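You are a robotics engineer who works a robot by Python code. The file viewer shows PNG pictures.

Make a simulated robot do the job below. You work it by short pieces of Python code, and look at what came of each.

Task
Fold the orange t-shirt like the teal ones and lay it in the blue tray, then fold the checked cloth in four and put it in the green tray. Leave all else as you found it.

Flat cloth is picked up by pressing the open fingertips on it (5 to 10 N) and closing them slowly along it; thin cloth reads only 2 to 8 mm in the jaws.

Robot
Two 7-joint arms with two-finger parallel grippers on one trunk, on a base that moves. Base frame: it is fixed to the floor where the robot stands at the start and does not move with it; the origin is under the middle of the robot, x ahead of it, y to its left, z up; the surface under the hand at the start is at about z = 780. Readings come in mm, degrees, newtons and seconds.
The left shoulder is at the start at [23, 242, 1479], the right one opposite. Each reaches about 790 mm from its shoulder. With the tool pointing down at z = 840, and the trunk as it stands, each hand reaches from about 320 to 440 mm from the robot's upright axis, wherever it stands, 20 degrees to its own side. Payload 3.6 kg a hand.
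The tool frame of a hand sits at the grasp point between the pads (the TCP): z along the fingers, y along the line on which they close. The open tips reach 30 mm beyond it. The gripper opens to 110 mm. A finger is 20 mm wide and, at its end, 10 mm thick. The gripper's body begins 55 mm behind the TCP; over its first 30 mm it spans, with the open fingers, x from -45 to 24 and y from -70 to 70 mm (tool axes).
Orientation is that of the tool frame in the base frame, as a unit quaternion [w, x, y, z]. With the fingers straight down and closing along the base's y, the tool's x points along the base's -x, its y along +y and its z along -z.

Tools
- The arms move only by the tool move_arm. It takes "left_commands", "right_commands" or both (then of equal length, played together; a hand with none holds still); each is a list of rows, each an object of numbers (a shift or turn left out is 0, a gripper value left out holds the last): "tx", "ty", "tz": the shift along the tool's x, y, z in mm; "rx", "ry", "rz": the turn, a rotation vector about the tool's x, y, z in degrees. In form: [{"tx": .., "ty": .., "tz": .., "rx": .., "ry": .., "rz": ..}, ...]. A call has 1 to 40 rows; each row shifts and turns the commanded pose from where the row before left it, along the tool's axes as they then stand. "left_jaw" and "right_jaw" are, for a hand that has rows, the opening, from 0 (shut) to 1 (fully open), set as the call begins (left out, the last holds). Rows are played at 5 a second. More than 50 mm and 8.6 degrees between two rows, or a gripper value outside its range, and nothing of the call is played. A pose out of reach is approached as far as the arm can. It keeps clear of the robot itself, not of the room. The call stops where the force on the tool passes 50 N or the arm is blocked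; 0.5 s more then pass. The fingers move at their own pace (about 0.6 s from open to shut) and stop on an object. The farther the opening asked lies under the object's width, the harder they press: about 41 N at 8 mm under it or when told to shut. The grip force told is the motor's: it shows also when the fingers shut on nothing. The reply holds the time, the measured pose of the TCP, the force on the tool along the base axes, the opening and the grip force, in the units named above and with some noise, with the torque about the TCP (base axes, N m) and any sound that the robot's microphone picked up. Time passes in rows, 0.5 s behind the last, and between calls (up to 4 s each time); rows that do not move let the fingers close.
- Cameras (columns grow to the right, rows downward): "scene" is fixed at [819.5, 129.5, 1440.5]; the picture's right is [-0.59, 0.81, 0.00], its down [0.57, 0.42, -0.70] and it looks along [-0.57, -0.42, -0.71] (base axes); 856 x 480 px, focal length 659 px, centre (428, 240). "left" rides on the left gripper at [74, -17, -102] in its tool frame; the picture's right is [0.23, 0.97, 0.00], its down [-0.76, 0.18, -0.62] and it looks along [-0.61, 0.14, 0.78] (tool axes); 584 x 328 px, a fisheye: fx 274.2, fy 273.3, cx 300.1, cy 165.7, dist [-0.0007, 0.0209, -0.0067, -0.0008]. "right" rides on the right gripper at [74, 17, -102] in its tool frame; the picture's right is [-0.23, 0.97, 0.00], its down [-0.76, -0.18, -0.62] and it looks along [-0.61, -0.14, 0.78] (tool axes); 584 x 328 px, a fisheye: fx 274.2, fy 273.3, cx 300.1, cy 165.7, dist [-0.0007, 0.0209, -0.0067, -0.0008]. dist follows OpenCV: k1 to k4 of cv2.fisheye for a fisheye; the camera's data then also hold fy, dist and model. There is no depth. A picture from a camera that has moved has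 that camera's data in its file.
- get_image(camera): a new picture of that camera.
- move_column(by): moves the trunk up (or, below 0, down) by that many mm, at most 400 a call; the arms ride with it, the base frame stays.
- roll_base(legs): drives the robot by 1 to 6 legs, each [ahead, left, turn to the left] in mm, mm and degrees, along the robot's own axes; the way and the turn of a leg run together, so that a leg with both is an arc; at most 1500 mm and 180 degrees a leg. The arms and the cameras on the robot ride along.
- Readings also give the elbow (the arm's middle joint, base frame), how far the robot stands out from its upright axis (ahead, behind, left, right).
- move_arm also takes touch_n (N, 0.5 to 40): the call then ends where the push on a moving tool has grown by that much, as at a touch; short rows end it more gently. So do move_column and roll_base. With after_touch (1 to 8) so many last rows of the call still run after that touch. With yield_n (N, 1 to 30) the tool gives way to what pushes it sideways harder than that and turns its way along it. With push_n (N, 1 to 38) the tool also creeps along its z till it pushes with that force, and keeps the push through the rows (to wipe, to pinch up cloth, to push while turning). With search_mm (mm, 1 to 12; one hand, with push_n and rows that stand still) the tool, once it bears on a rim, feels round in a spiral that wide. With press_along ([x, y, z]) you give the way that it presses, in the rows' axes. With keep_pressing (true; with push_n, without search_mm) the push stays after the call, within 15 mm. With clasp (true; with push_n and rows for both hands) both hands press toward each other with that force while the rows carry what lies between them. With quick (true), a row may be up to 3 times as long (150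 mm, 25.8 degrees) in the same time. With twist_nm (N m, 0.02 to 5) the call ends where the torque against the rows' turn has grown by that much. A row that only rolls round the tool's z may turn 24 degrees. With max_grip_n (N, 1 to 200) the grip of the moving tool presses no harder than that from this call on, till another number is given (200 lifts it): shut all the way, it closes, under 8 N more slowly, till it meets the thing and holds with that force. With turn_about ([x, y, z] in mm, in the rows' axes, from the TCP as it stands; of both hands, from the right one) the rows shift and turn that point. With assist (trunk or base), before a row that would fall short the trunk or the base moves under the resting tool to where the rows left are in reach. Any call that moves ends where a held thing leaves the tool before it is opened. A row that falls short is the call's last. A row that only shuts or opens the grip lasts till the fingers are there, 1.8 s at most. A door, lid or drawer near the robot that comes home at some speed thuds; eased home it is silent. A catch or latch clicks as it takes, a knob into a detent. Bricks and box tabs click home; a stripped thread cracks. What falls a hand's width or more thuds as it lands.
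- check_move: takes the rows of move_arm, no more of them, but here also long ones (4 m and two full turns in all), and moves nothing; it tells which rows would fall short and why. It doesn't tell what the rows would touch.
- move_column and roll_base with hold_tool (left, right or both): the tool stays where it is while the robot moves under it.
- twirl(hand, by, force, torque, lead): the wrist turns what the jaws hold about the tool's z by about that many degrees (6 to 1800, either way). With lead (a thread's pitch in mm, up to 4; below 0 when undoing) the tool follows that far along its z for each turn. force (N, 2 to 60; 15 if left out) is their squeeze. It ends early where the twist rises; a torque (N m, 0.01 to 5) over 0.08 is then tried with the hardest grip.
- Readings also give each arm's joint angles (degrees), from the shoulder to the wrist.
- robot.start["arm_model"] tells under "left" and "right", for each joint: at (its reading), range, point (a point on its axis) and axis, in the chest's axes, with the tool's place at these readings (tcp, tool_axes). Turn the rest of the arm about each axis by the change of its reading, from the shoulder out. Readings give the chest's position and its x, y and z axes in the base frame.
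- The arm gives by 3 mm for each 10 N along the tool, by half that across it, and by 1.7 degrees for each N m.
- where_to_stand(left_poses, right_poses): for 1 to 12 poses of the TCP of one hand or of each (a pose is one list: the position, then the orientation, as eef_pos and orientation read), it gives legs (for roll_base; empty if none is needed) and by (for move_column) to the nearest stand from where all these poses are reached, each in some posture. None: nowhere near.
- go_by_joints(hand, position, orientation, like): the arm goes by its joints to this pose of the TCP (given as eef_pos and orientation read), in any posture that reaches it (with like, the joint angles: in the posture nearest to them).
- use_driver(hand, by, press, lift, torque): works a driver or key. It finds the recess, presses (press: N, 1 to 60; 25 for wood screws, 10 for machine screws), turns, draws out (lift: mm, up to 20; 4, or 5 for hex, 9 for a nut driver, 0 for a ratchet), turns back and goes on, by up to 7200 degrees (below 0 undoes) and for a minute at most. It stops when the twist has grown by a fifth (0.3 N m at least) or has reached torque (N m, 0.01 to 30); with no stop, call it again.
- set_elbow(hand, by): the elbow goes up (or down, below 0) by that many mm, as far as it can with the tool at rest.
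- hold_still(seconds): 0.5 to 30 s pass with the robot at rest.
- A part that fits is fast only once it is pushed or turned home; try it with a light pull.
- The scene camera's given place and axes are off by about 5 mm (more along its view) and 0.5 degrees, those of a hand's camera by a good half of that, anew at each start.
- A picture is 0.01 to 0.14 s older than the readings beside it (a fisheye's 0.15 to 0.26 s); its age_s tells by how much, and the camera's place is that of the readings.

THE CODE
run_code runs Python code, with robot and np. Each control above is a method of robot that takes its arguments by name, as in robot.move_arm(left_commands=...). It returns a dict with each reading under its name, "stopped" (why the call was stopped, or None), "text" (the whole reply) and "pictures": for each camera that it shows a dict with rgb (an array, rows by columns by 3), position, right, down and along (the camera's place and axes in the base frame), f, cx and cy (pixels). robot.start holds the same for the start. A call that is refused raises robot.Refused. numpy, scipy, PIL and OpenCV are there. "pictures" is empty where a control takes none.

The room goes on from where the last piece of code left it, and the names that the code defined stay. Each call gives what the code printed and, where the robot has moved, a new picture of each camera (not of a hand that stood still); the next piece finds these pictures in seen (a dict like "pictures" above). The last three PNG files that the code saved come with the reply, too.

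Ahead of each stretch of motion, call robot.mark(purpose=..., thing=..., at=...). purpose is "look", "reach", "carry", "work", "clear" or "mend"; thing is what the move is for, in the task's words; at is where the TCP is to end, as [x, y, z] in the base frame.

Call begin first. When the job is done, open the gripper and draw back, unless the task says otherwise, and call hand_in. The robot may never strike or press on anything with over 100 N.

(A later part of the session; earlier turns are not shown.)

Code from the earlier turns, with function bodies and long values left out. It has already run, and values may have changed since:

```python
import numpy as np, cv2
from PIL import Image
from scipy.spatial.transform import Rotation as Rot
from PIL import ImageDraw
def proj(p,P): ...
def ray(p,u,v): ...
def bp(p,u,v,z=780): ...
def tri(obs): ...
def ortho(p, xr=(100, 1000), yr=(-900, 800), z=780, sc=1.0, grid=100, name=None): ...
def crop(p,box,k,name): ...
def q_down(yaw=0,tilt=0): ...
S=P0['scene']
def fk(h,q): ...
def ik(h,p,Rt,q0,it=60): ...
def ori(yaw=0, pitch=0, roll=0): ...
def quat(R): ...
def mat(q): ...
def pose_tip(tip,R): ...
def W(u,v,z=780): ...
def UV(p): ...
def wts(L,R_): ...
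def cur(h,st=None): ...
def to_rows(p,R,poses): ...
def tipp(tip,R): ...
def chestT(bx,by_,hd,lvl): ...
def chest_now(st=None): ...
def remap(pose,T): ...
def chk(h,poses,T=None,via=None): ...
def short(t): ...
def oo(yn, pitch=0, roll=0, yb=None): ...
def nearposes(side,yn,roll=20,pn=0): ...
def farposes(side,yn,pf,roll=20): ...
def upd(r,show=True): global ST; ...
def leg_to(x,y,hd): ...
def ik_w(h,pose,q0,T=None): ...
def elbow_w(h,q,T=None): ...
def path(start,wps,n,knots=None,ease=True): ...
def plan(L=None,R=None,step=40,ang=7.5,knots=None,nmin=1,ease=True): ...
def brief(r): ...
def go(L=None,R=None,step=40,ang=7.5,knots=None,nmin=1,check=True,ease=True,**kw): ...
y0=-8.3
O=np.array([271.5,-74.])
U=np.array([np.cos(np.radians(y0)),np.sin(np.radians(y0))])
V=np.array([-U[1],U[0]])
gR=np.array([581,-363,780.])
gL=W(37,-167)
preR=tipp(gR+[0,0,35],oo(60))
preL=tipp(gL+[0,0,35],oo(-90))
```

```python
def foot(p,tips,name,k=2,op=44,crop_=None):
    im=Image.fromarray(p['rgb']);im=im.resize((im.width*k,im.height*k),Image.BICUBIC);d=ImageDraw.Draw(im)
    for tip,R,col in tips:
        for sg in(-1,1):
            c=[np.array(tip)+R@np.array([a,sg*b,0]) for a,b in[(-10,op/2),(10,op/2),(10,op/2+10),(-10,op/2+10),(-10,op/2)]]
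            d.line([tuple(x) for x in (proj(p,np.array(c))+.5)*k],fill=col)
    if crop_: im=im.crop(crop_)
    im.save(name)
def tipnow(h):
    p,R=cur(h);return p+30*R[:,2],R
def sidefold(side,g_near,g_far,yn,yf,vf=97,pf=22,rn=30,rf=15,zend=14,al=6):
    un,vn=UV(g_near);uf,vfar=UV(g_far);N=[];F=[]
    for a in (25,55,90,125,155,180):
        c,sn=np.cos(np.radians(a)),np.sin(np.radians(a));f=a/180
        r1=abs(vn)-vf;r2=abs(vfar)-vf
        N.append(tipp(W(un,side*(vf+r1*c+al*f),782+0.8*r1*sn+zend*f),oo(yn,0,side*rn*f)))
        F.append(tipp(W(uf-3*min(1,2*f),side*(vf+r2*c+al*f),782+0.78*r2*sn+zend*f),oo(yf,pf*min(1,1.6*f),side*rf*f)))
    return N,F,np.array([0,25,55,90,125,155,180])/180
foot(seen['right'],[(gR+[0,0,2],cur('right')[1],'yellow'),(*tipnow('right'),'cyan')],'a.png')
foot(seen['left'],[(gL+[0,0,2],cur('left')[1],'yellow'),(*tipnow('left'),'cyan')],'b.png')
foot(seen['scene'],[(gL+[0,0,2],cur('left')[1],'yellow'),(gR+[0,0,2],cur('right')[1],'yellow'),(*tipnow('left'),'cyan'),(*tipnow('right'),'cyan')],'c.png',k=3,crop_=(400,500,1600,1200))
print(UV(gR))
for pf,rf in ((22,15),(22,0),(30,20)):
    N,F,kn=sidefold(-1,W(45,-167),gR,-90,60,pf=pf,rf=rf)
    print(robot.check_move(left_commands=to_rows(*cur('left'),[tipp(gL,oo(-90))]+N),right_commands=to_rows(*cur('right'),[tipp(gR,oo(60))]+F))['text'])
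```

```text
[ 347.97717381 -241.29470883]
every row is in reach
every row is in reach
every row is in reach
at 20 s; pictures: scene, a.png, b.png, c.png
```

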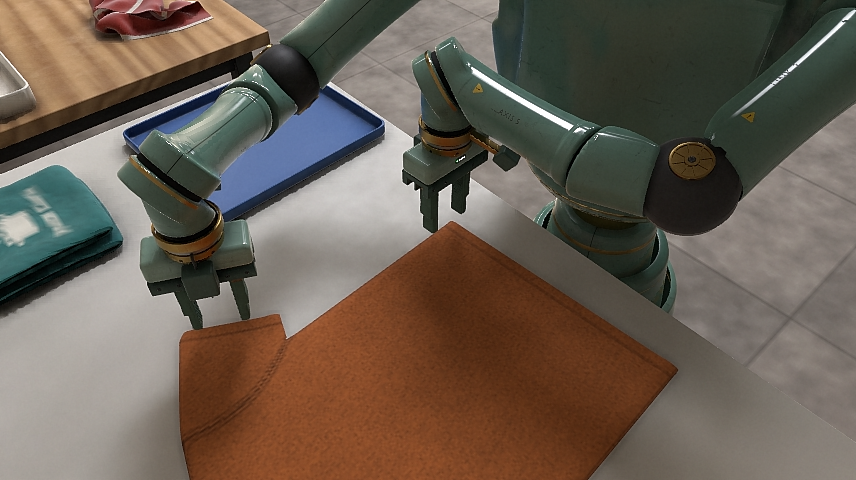

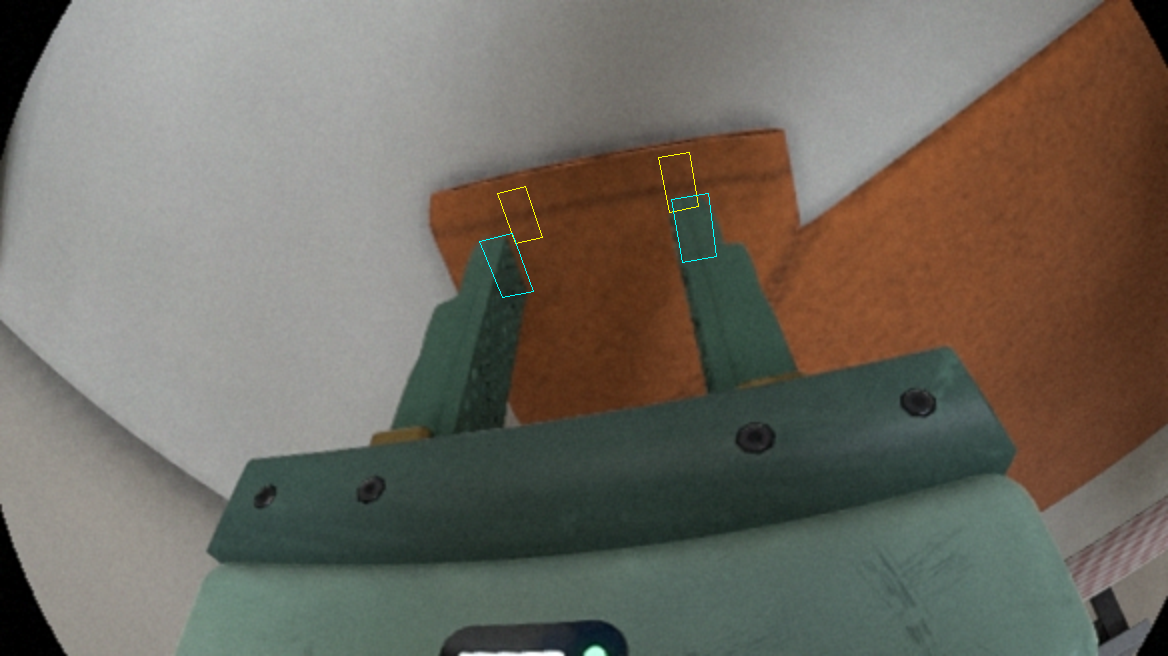

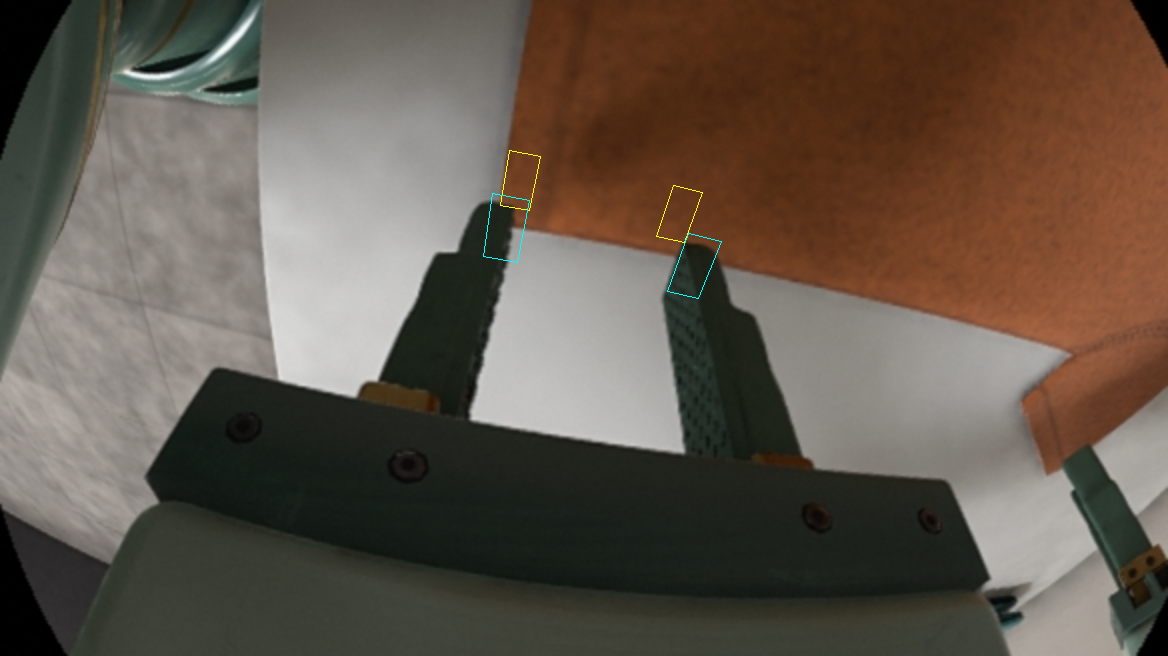

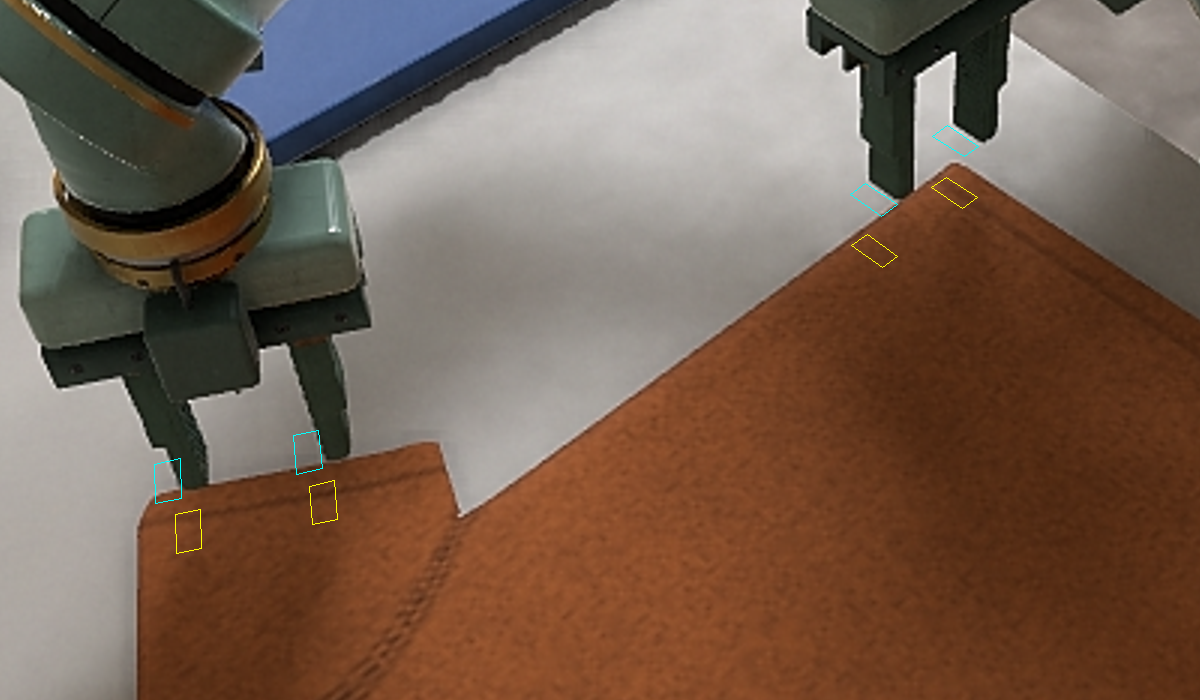

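```python
CAL=[(dict(seen['scene']),tipnow('left'),tipnow('right'))]
gL=W(43,-168)
r=go([tipp(gL+[0,0,11],oo(-90))],[tipp(gR+[0,0,11],oo(60))],step=14)
Z=dict(tx=0,ty=0,tz=0)
r=upd(robot.move_arm(left_commands=[Z]*6,right_commands=[Z]*6,push_n=7))
```

```text
2 rows
{'time': 21.1, 'stopped': None, 'left_eef_pos': [289.3, -246.9, 820.0], 'left_ft_force': [-0.2, 0.0, -0.3], 'left_opening': 44.0, 'left_joint angles': [73.6, -20.3, -96.8, 84.1, 100.7, -109.9, 32.9], 'left_elbow': [293.0, 42.1, 1021.0], 'right_eef_pos': [581.2, -361.8, 820.9], 'right_ft_force': [0.1, 0.0, 0.1], 'right_opening': 44.0, 'right_joint angles': [49.3, 34.2, -27.6, 80.5, 92.8, -131.8, 23.3], 'right_elbow': [318.9, -473.1, 960.9]}
{"left joints allow a turn about the tool's z of": [200.0, -140.0], "right joints allow a turn about the tool's z of": [150.0, -190.0]}
time: 22.5
left_eef_pos: [289.4, -246.6, 811.5]
left_orientation: [-0.003, 0.758, 0.653, -0.002]
left_ft_force: [0.2, 0.5, 8.6]
left_mean force: [0.16, -0.28, 2.43]
left_torque: [0.13, 0.07, 0.0]
left_opening: 44.0
left_grip_force: 0.0
left_joint angles: [72.4, -20.3, -97.3, 83.0, 99.3, -109.0, 31.6]
left_elbow: [289.9, 42.0, 1016.1]
right_eef_pos: [580.8, -361.1, 812.7]
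right_orientation: [-0.002, -0.438, 0.899, 0.0]
right_ft_force: [-0.9, -0.2, 7.9]
right_mean force: [-0.35, -0.09, 2.98]
right_torque: [-0.06, 0.01, -0.01]
right_opening: 44.0
right_grip_force: 0.1
right_joint angles: [48.6, 33.7, -27.5, 79.6, 90.6, -129.8, 21.5]
right_elbow: [317.0, -471.1, 958.0]
left joints allow a turn about the tool's z of: [200.0, -140.0]
right joints allow a turn about the tool's z of: [150.0, -190.0]
trunk travel left (down, up): [-268.0, 495.0]
robot x, y, heading: [-20.0, -118.3, 10.0]
stands out: [610.0, 300.0, 310.0, 480.0]
chest position: [44.3, -109.0, 1154.8]
chest axes: [[0.9693, 0.1706, -0.1773], [-0.1734, 0.9848, -0.0004], [0.1746, 0.0311, 0.9841]]
at 23 s; pictures: scene, right, left
```

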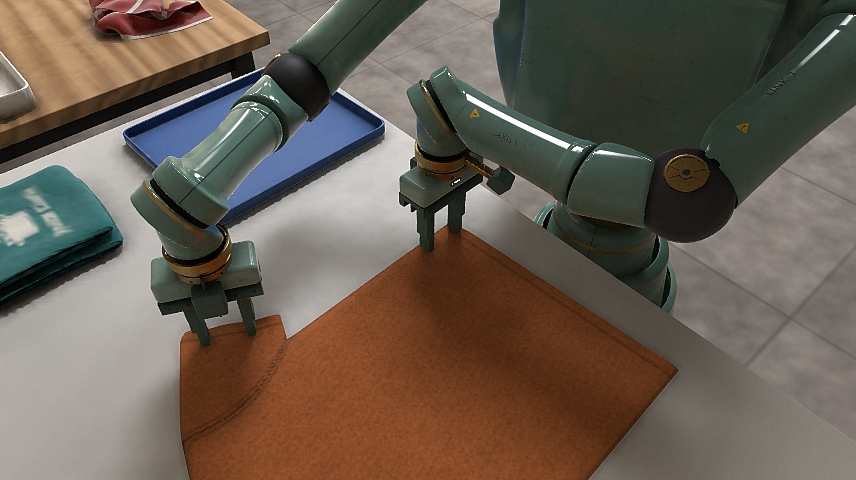

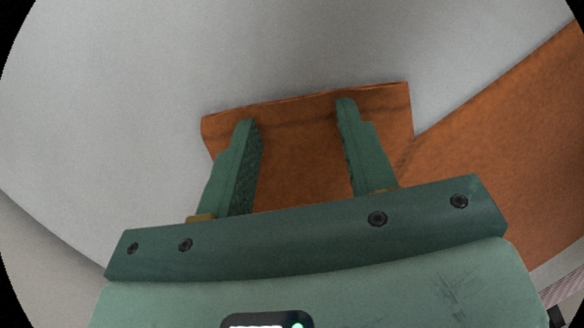

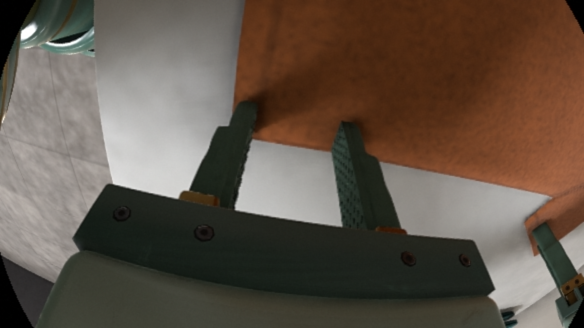

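```python
print(cur('left')[1][:,1].round(2))
r=upd(robot.move_arm(left_commands=[dict(ty=2)]*4+[Z]*4,right_commands=[Z]*8,push_n=7,left_jaw=0,right_jaw=0,max_grip_n=35))
```

```text
[ 0.99 -0.15 -0.01]
time: 24.3
left_eef_pos: [296.7, -247.7, 811.6]
left_orientation: [-0.001, 0.758, 0.652, -0.003]
left_ft_force: [-0.5, -0.3, 5.9]
left_mean force: [-0.43, -0.39, 6.8]
left_torque: [0.05, 0.05, 0.01]
left_opening: 3.4
left_grip_force: 41.3
left_joint angles: [72.5, -20.4, -96.7, 81.6, 99.1, -108.7, 29.9]
left_elbow: [290.0, 42.0, 1017.0]
right_eef_pos: [580.5, -361.2, 812.9]
right_orientation: [0.0, -0.44, 0.898, -0.002]
right_ft_force: [-0.9, 0.2, 7.2]
right_mean force: [-0.44, 0.45, 7.22]
right_torque: [0.02, 0.05, 0.0]
right_opening: 4.0
right_grip_force: 40.4
right_joint angles: [48.5, 33.8, -27.6, 80.0, 90.4, -129.7, 21.5]
right_elbow: [317.0, -471.8, 957.9]
left joints allow a turn about the tool's z of: [200.0, -140.0]
right joints allow a turn about the tool's z of: [150.0, -190.0]
trunk travel left (down, up): [-268.0, 495.0]
robot x, y, heading: [-20.0, -118.3, 10.0]
stands out: [600.0, 300.0, 310.0, 480.0]
chest position: [44.3, -109.2, 1154.7]
chest axes: [[0.9692, 0.1706, -0.1774], [-0.1734, 0.9849, -0.0003], [0.1747, 0.031, 0.9841]]
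at 24 s; pictures: scene, right, left
```

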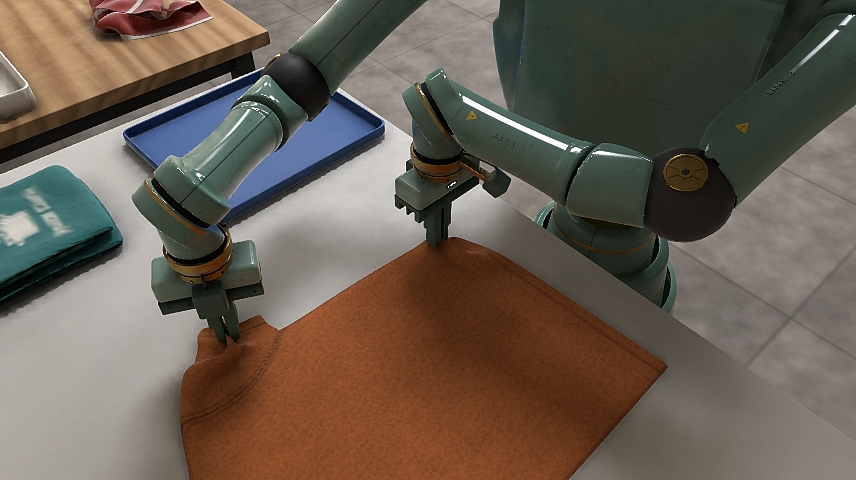

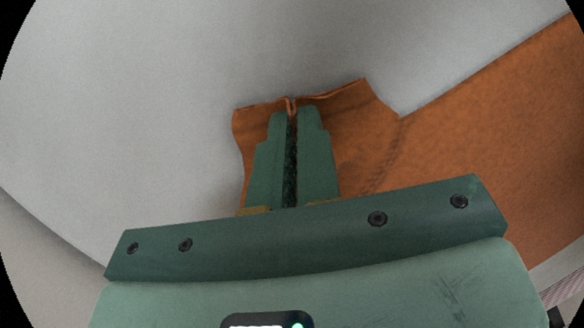

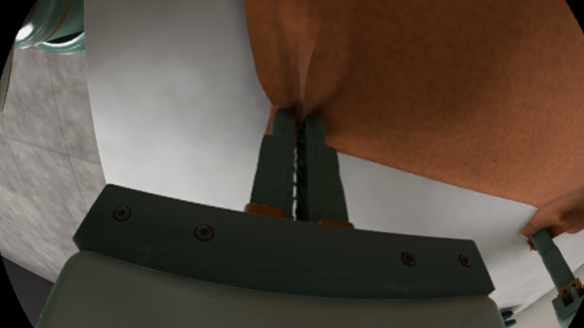

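```python
from scipy.optimize import least_squares
def tipc(t,sg,op=44): return t[0]+t[1]@np.array([0,sg*(op/2+5),0])
tl,tr=CAL[0][1],CAL[0][2]
# fingertip centres in the hover picture (3x crop read off above), and table points from the hand cameras
obs=[]
for t,uvs in ((tl,[(893,190),(978,132)]),(tr,[(193,478),(336,448)])):
    cs=sorted([tipc(t,1),tipc(t,-1)],key=lambda c:proj(S,c)[0])
    for c,(u,v) in zip(cs,uvs): obs.append((c,((u+400)/3-.5,(v+500)/3-.5)))
obs+=[(np.array([249,-256,783.]),(451.5,221)),(np.array([298,106,783.]),(678,370)),(np.array([537,-298,783.]),(287,339)),(np.array([610,-406,783.]),(181,335))]
def adj(p,x):
    q=dict(p);R=Rot.from_rotvec(np.radians(x[3:])).as_matrix();q['position']=p['position']+x[:3]
    for k in('right','down','along'): q[k]=R@p[k]
    return q
res=least_squares(lambda x:np.r_[np.concatenate([(proj(adj(S,x),c)-uv)/2 for c,uv in obs]),x[:3]/5,x[3:]/.5],np.zeros(6));XS=res.x
print(XS.round(2),(res.fun[:-6]*2).round(1))
def sc(p=None): return adj(p or seen['scene'],XS)
def orthoUV(p,ur=(-60,560),vr=(-340,340),z=784,k=1.5,name=None,grid=50):
    uu=ur[1]-(np.arange(int((ur[1]-ur[0])*k))+.5)/k;vv=vr[1]-(np.arange(int((vr[1]-vr[0])*k))+.5)/k
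    A,B=np.meshgrid(uu,vv,indexing='ij');XY=O+A[...,None]*U+B[...,None]*V
    uv=proj(p,np.dstack([XY,np.full(A.shape,z)])).astype(np.float32)
    im=Image.fromarray(cv2.remap(p['rgb'],uv[...,0],uv[...,1],cv2.INTER_CUBIC));d=ImageDraw.Draw(im,'RGBA')
    for x in range(int(np.ceil(ur[0]/grid))*grid,int(ur[1])+1,grid):
        r=(ur[1]-x)*k;d.line([(0,r),(im.width,r)],fill=(255,255,0,60));d.text((2,r+1),str(x),fill='yellow')
    for y in range(int(np.ceil(vr[0]/grid))*grid,int(vr[1])+1,grid):
        c=(vr[1]-y)*k;d.line([(c,0),(c,im.height)],fill=(255,255,0,60));d.text((c+2,2),str(y),fill='yellow')
    if name: im.save(name)
    return im
orthoUV(sc(S),name='a.png',k=1.2);orthoUV(sc(),name='b.png',k=1.2)
print(UV(cur('left')[0]),UV(cur('right')[0]))
```

```text
[ 2.2  -1.71  1.86 -0.09 -0.29  0.21] [-0.7  1.6 -1.9  1.5 -1.2 -0.8 -2.7 -0.3 -0.3 -0.3  2.1 -0.2  1.4 -1.
  2.4 -0.2]
[  50.010722  -168.2428533] [ 347.22256975 -239.58574051]
at 24 s; pictures: a.png, b.png
```

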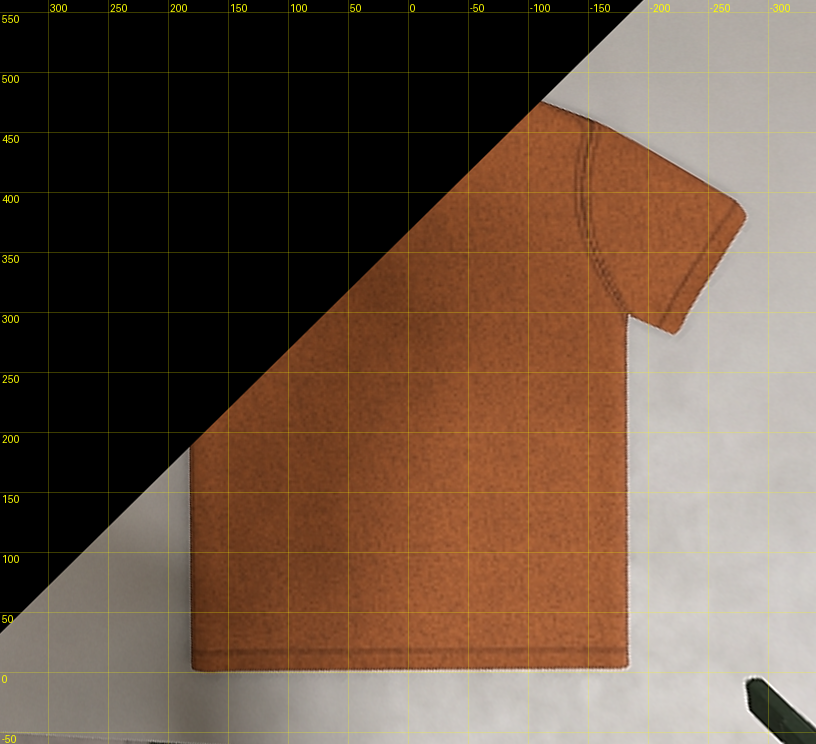

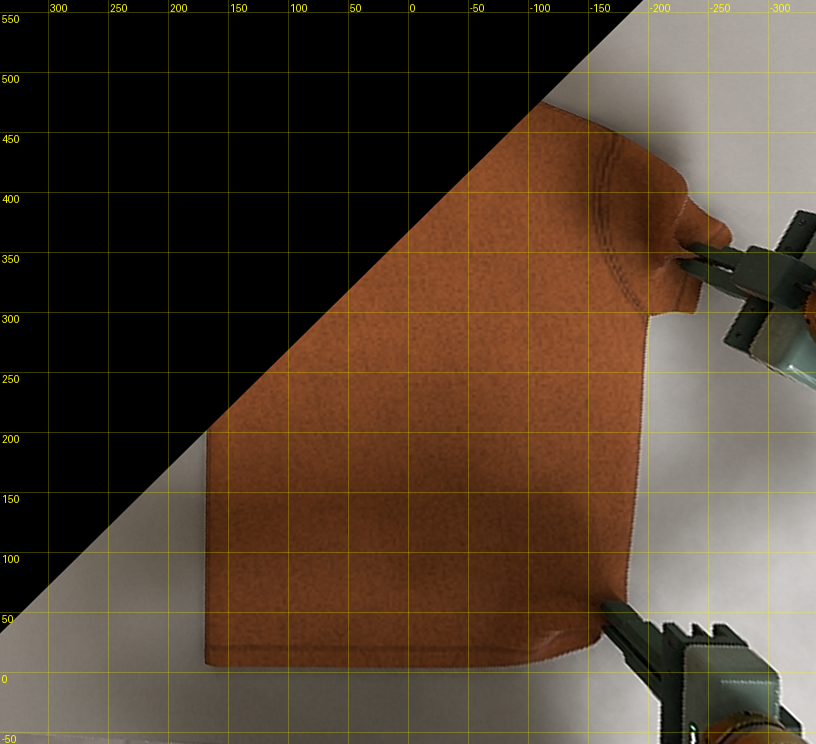

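```python
def arc(u0,v0,u1,v1,h,z1,ofun,angs):
    out=[]
    for a in angs:
        f=a/180;c=(1-np.cos(np.radians(a)))/2
        out.append(tipp(W(u0+(u1-u0)*c,v0+(v1-v0)*c,782+h*np.sin(np.radians(a))+(z1-782)*f),ofun(f)))
    return out
angs=[20,45,70,90,115,140,160]
N=arc(50,-168,48,-48,52,797,lambda f:oo(-90,0,-35*f),angs)
F=arc(347,-240,343,18,105,797,lambda f:oo(60,22*min(1,1.6*f),-18*f),angs)
robot.mark(purpose='work',thing='orange t-shirt, fold right side in',at=list(map(float,F[-1][0])))
r=go(N,F,knots=np.r_[0,angs]/160,step=26,ang=5)
```

```text
18 rows
{'time': 28.5, 'stopped': None, 'left_eef_pos': [313.7, -116.2, 836.6], 'left_ft_force': [1.2, -0.3, 0.6], 'left_opening': 3.4, 'left_joint angles': [58.5, 20.2, -76.9, 115.1, 90.0, -87.4, 3.2], 'left_elbow': [235.1, 251.8, 954.9], 'right_eef_pos': [603.5, -105.0, 855.7], 'right_ft_force': [-0.9, -0.2, -0.3], 'right_opening': 4.0, 'right_joint angles': [71.5, 3.7, -64.0, 63.8, 72.8, -127.5, 48.1], 'right_elbow': [382.1, -289.0, 1011.9]}
{"left joints allow a turn about the tool's z of": [170.0, -170.0], "right joints allow a turn about the tool's z of": [160.0, -220.0]}
at 29 s; pictures: scene, right, left
```

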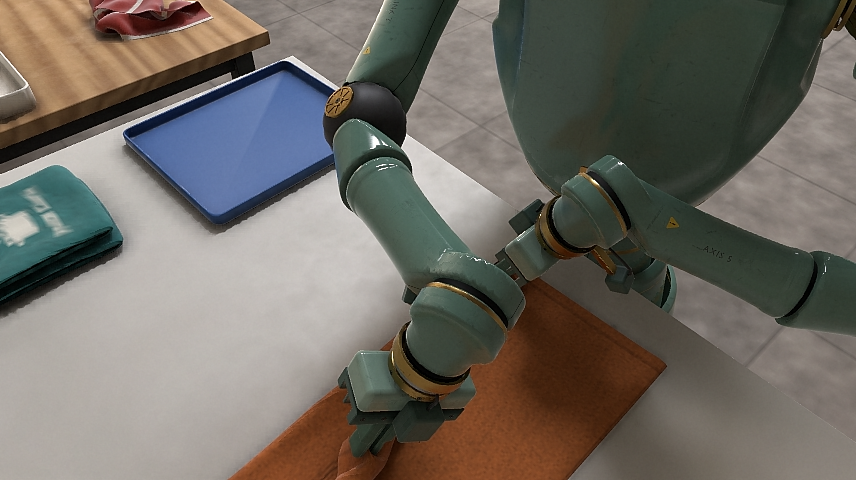

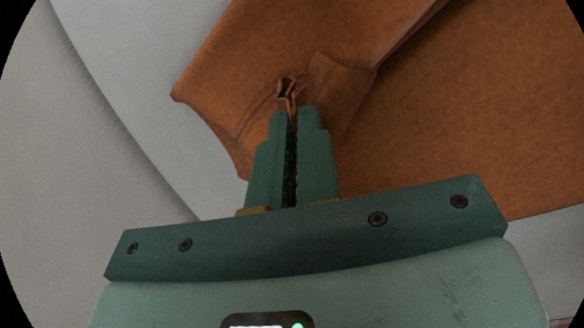

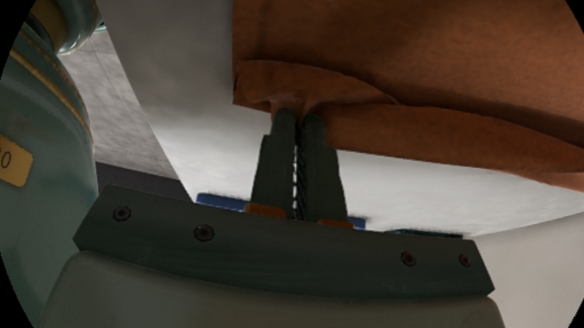

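```python
def tri3(name='a.png',k=1.0,z=786,cams=('scene','right','left'),**kw):
    ims=[orthoUV(sc() if c=='scene' else seen[c],k=k,z=z,**kw) for c in cams]
    o=Image.new('RGB',(sum(i.width for i in ims),ims[0].height));x=0
    for i in ims:o.paste(i,(x,0));x+=i.width
    o.save(name)
tri3(k=1.25,vr=(-220,220))
print(UV(tipnow('left')[0]),UV(tipnow('right')[0]),tipnow('left')[0][2],tipnow('right')[0][2])
```

```text
[ 47.99267935 -51.18736376] [344.11393353   9.61888451] 810.927607825727 828.901144480682
at 29 s; pictures: a.png
```

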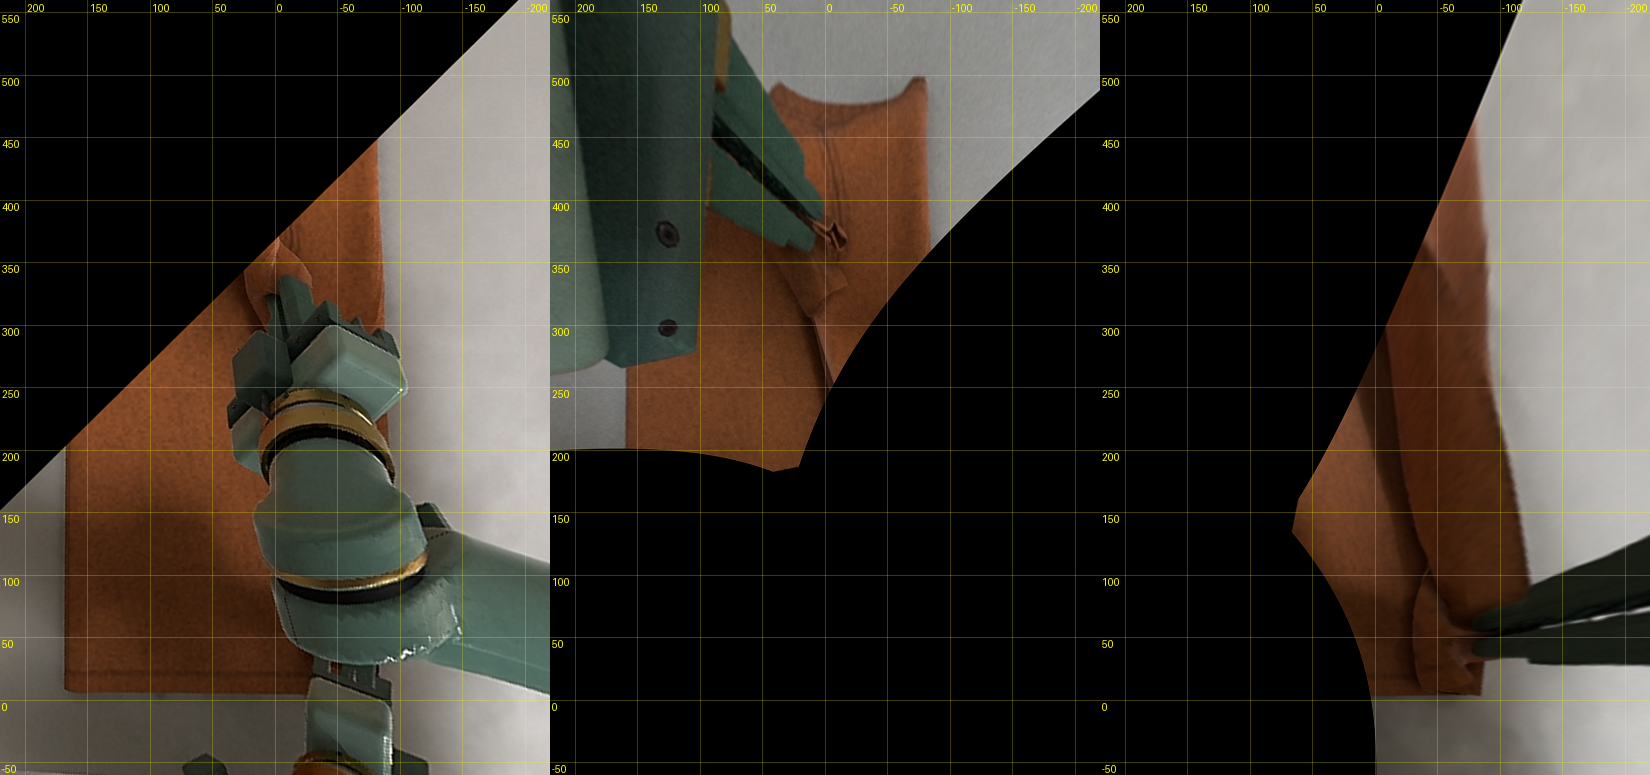

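```python
N=[tipp(W(48,-72,818),oo(-90,0,-38)),tipp(W(48,-88,812),oo(-90,0,-46))]
F=[tipp(W(345,-18,842),oo(60,22,-22)),tipp(W(345,-38,826),oo(60,22,-30))]
robot.mark(purpose='work',thing='orange t-shirt, fold right side in',at=list(map(float,F[-1][0])))
r=go(N,F,step=14,ang=4)
tri3(k=1.25,vr=(-220,220))
```

```text
5 rows
{'time': 30.2, 'stopped': None, 'left_eef_pos': [309.9, -147.0, 832.7], 'left_ft_force': [1.3, -0.1, 0.5], 'left_opening': 3.4, 'left_joint angles': [49.6, 19.8, -71.7, 111.5, 88.8, -74.5, -12.3], 'left_elbow': [205.0, 245.1, 922.9], 'right_eef_pos': [598.6, -146.1, 849.6], 'right_ft_force': [-0.9, -0.1, 0.1], 'right_opening': 3.8, 'right_joint angles': [70.8, 3.7, -66.8, 61.6, 76.0, -141.2, 51.7], 'right_elbow': [378.8, -289.0, 1007.0]}
{"left joints allow a turn about the tool's z of": [160.0, -180.0], "right joints allow a turn about the tool's z of": [160.0, -220.0]}
at 30 s; pictures: scene, right, left, a.png
```

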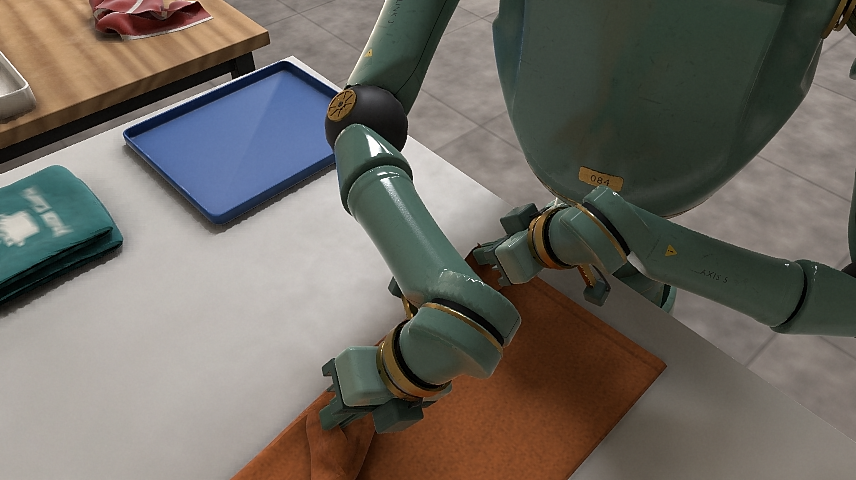

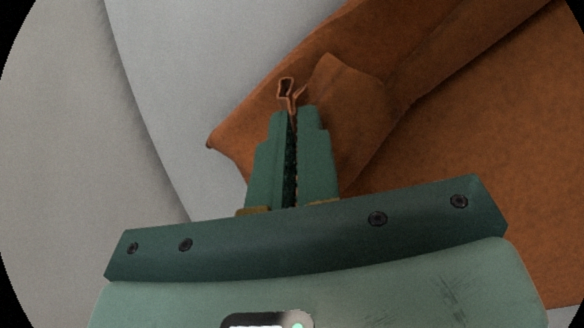

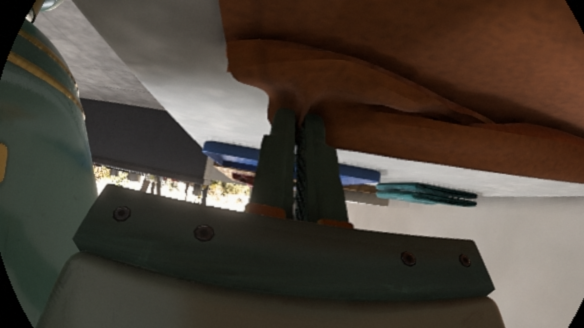

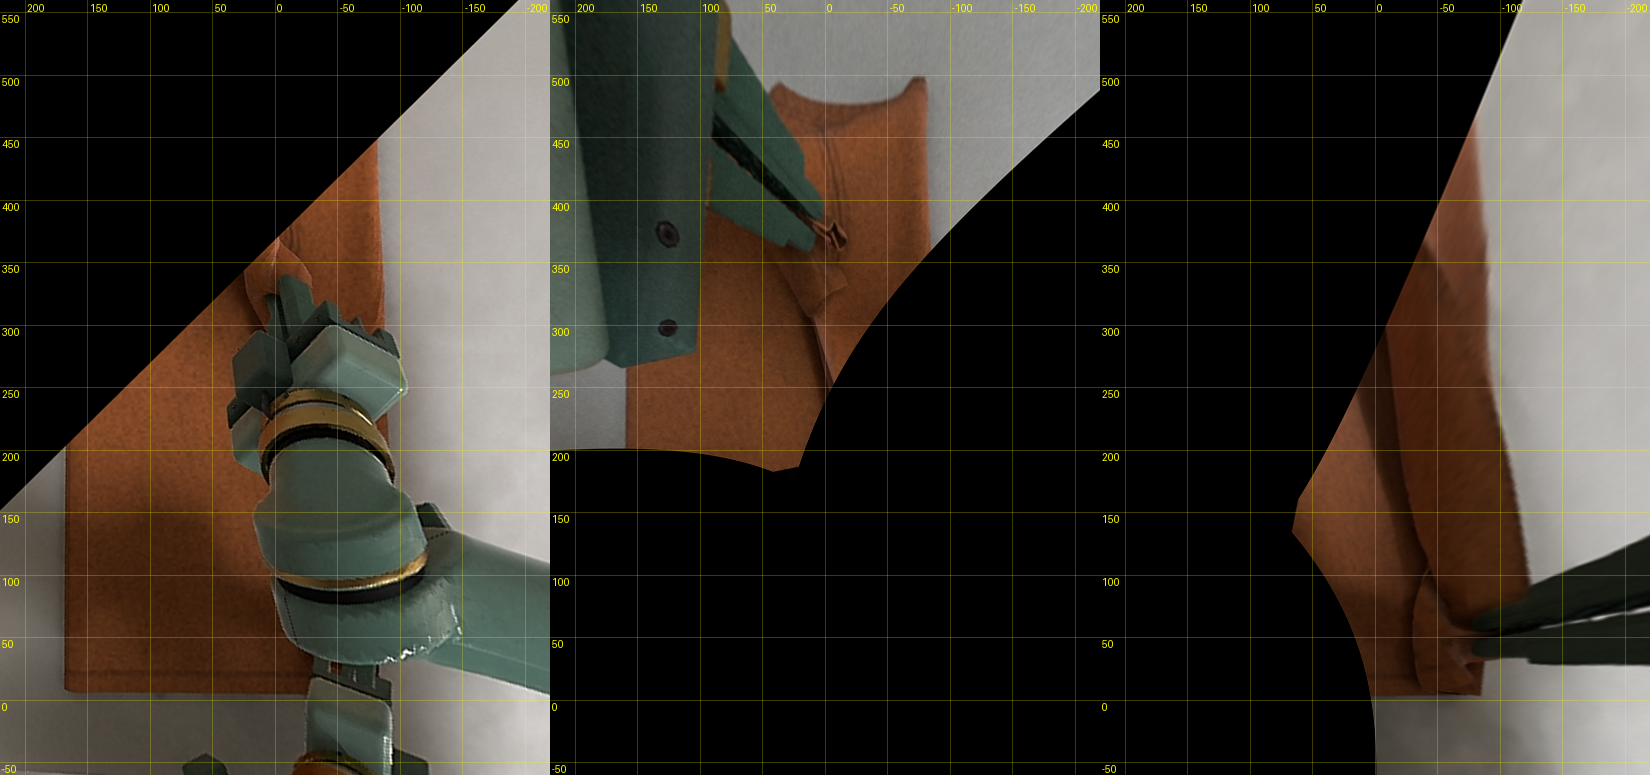

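```python
def fresh(cams=('scene','right','left')):
    global PIC
    PIC={}
    for c in cams:
        g=robot.get_image(camera=c);PIC[c]=g['pictures'][c] if 'pictures' in g else g
    return PIC
def tri3(name='a.png',k=1.0,z=786,cams=('scene','right','left'),src=None,**kw):
    src=src or fresh(cams)
    ims=[orthoUV(sc(src[c]) if c=='scene' else src[c],k=k,z=z,**kw) for c in cams]
    o=Image.new('RGB',(sum(i.width for i in ims),ims[0].height));x=0
    for i in ims:o.paste(i,(x,0));x+=i.width
    o.save(name)
def big(p,name,k=2.5,g=0.65,box=None):
    a=((p['rgb']/255.)**g*255).astype(np.uint8);crop(a,box or (0,0,a.shape[1],a.shape[0]),k,name)
tri3(k=1.25,vr=(-220,220))
big(PIC['left'],'b.png',3,0.55,(150,0,584,240));big(PIC['right'],'c.png',3,0.6,(150,0,584,240))
```

```text
at 30 s; pictures: a.png, b.png, c.png
```

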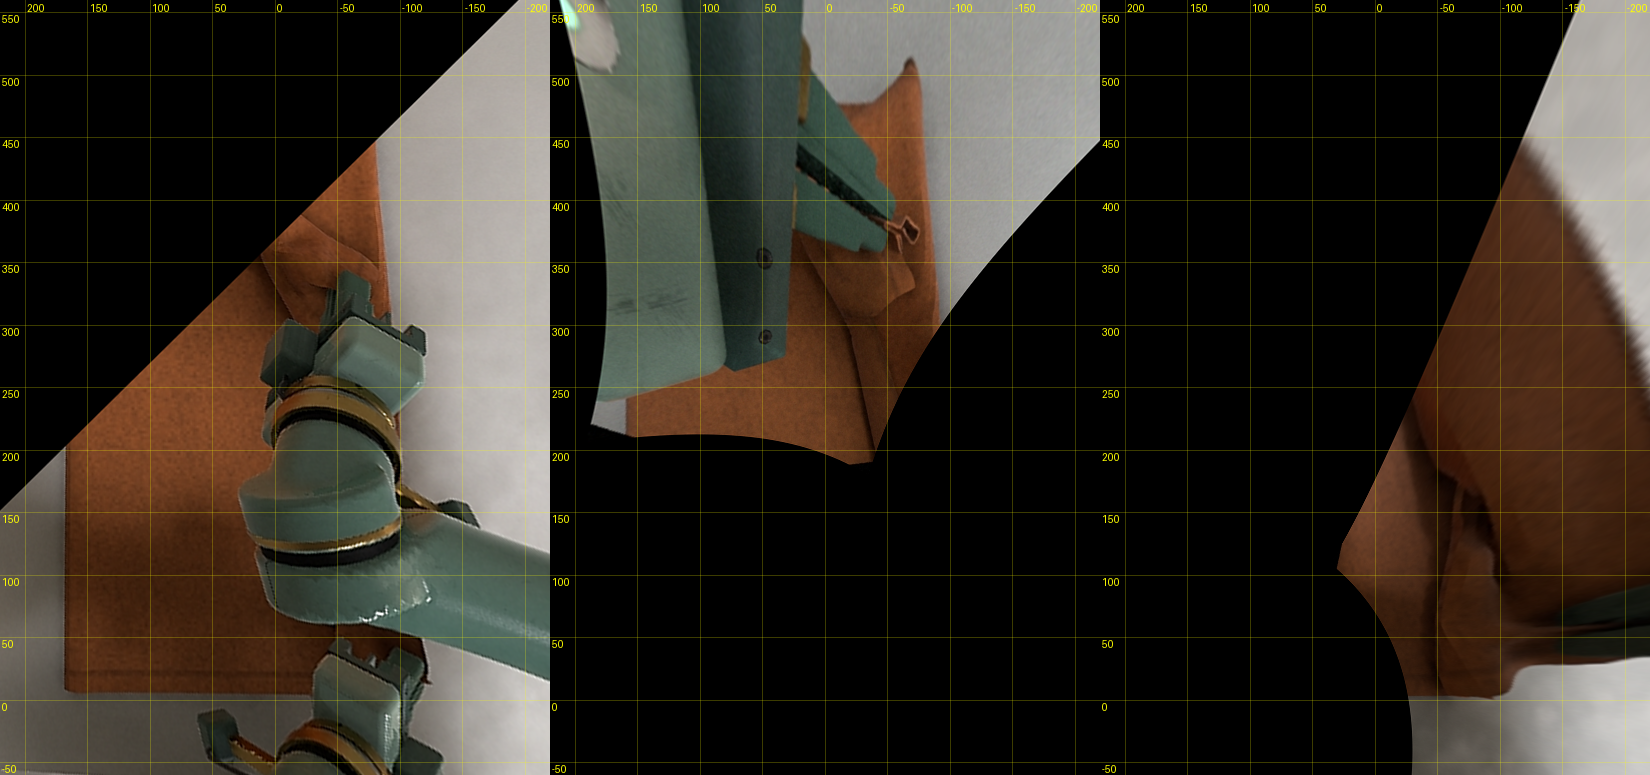

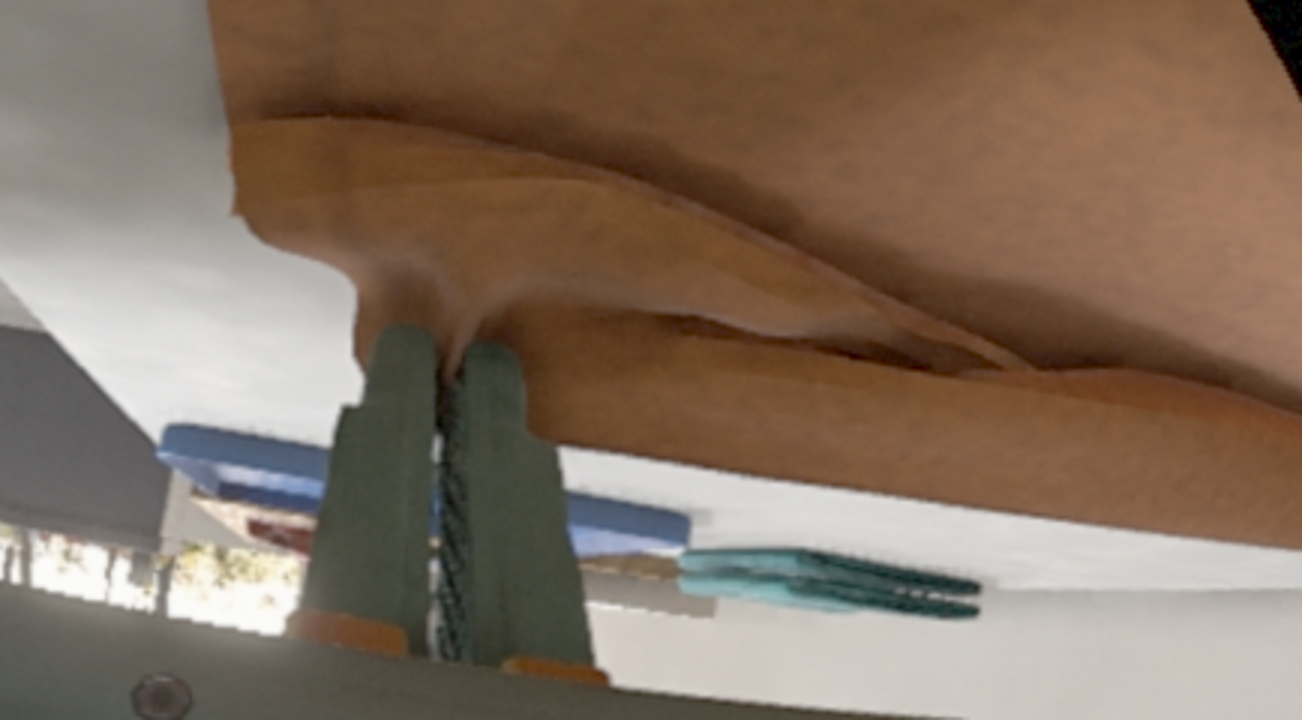

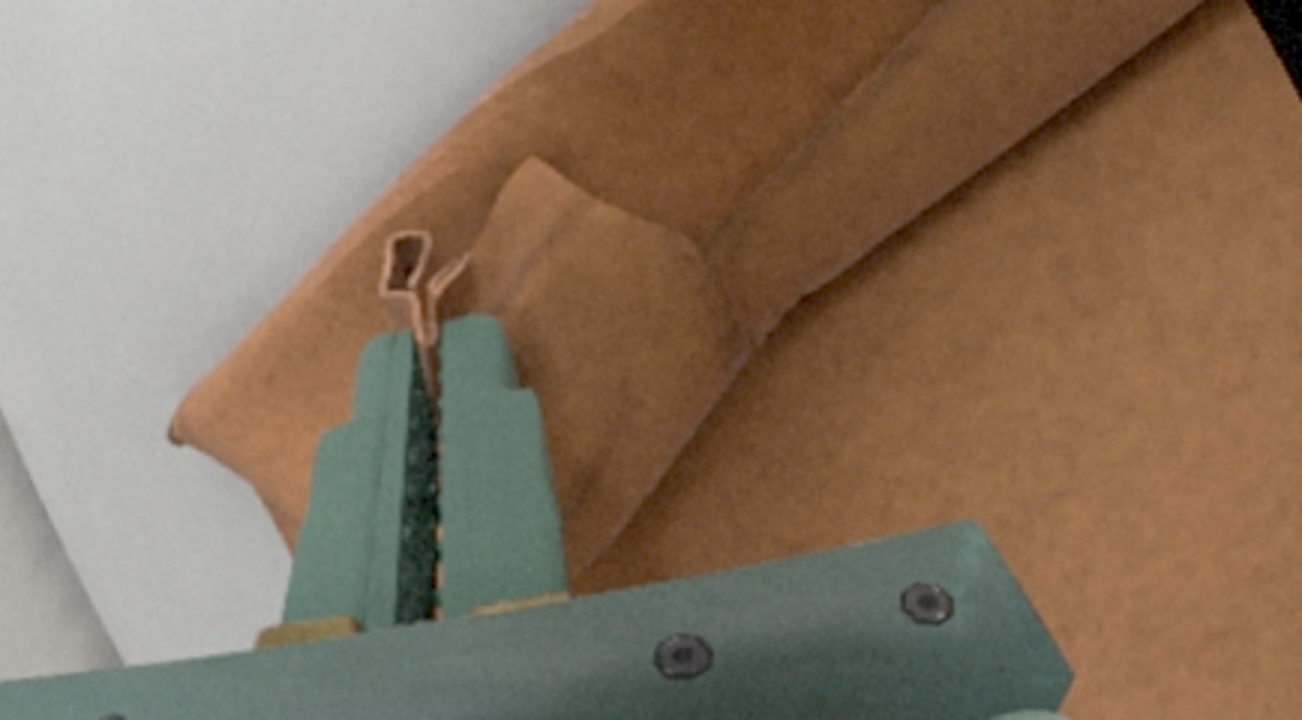

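```python
def lowest(h,pose):
    p,R=pose;pts=[[x,y,-55] for x in(-45,24) for y in(-70,70)]
    c=np.array([74,-17 if h=='left' else 17,-102])
    return min(min((p+R@np.array(q))[2] for q in pts),(p+R@c)[2]-28)
Nt=[(-100,45,-40),(-118,56,-32),(-135,52,-28),(-140,44,-28),(-122,48,-36),(-103,42,-44),(-86,30,-50),(-76,20,-52),(-68,16,-52)]
Ft=[(-70,100,-25),(-120,132,-20),(-160,115,-18),(-168,92,-18),(-135,100,-26),(-100,88,-32),(-68,58,-35),(-45,32,-36),(-22,18,-36)]
N=[tipp(W(49,v,782+h),oo(-90,0,r_)) for v,h,r_ in Nt];F=[tipp(W(342,v,782+h),oo(60,22,r_)) for v,h,r_ in Ft]
print([round(lowest('left',p)) for p in N],[round(lowest('right',p)) for p in F])
print(robot.check_move(left_commands=to_rows(*cur('left'),N),right_commands=to_rows(*cur('right'),F))['text'])
for pf,rl in ((30,-10),(30,-18),(35,-15)):
    F2=[tipp(W(342,v,782+h),oo(60,pf,rl)) for v,h,r_ in Ft[:6]]
    print(pf,rl,chk('right',F2+F[6:]))
```

```text
[853, 883, 888, 880, 865, 840, 812, 797, 793] [909, 949, 936, 913, 908, 886, 850, 823, 809]
every row is in reach
30 -10 every row is in reach
30 -18 every row is in reach
35 -15 every row is in reach
at 30 s; pictures: scene
```

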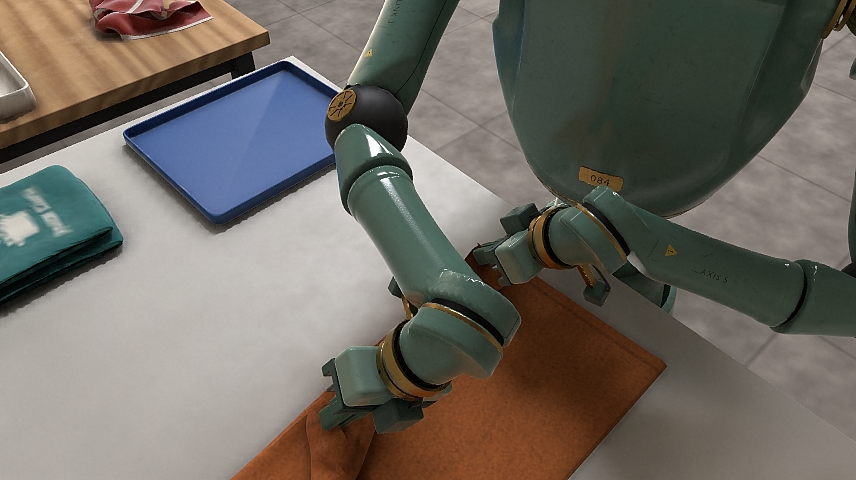

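```python
robot.mark(purpose='mend',thing='orange t-shirt, reset the right crease',at=list(map(float,F[3][0])))
r=go(N[:4],F[:4],knots=[0,.3,.6,.83,1],step=24,ang=4)
tri3(k=1.25,vr=(-220,220))
```

```text
12 rows
{'time': 33.8, 'stopped': None, 'left_eef_pos': [301.3, -206.2, 852.2], 'left_ft_force': [0.4, -0.2, 0.2], 'left_opening': 3.4, 'left_joint angles': [63.2, 3.2, -82.3, 106.7, 87.9, -91.0, 15.3], 'left_elbow': [273.0, 165.0, 965.9], 'right_eef_pos': [576.5, -280.2, 901.1], 'right_ft_force': [-0.5, 0.1, -0.4], 'right_opening': 3.8, 'right_joint angles': [76.4, 38.3, -72.5, 99.0, 93.8, -132.5, 55.7], 'right_elbow': [375.0, -470.0, 1053.0]}
{"left joints allow a turn about the tool's z of": [180.0, -150.0], "right joints allow a turn about the tool's z of": [110.0, -230.0]}
at 34 s; pictures: scene, right, left, a.png
```

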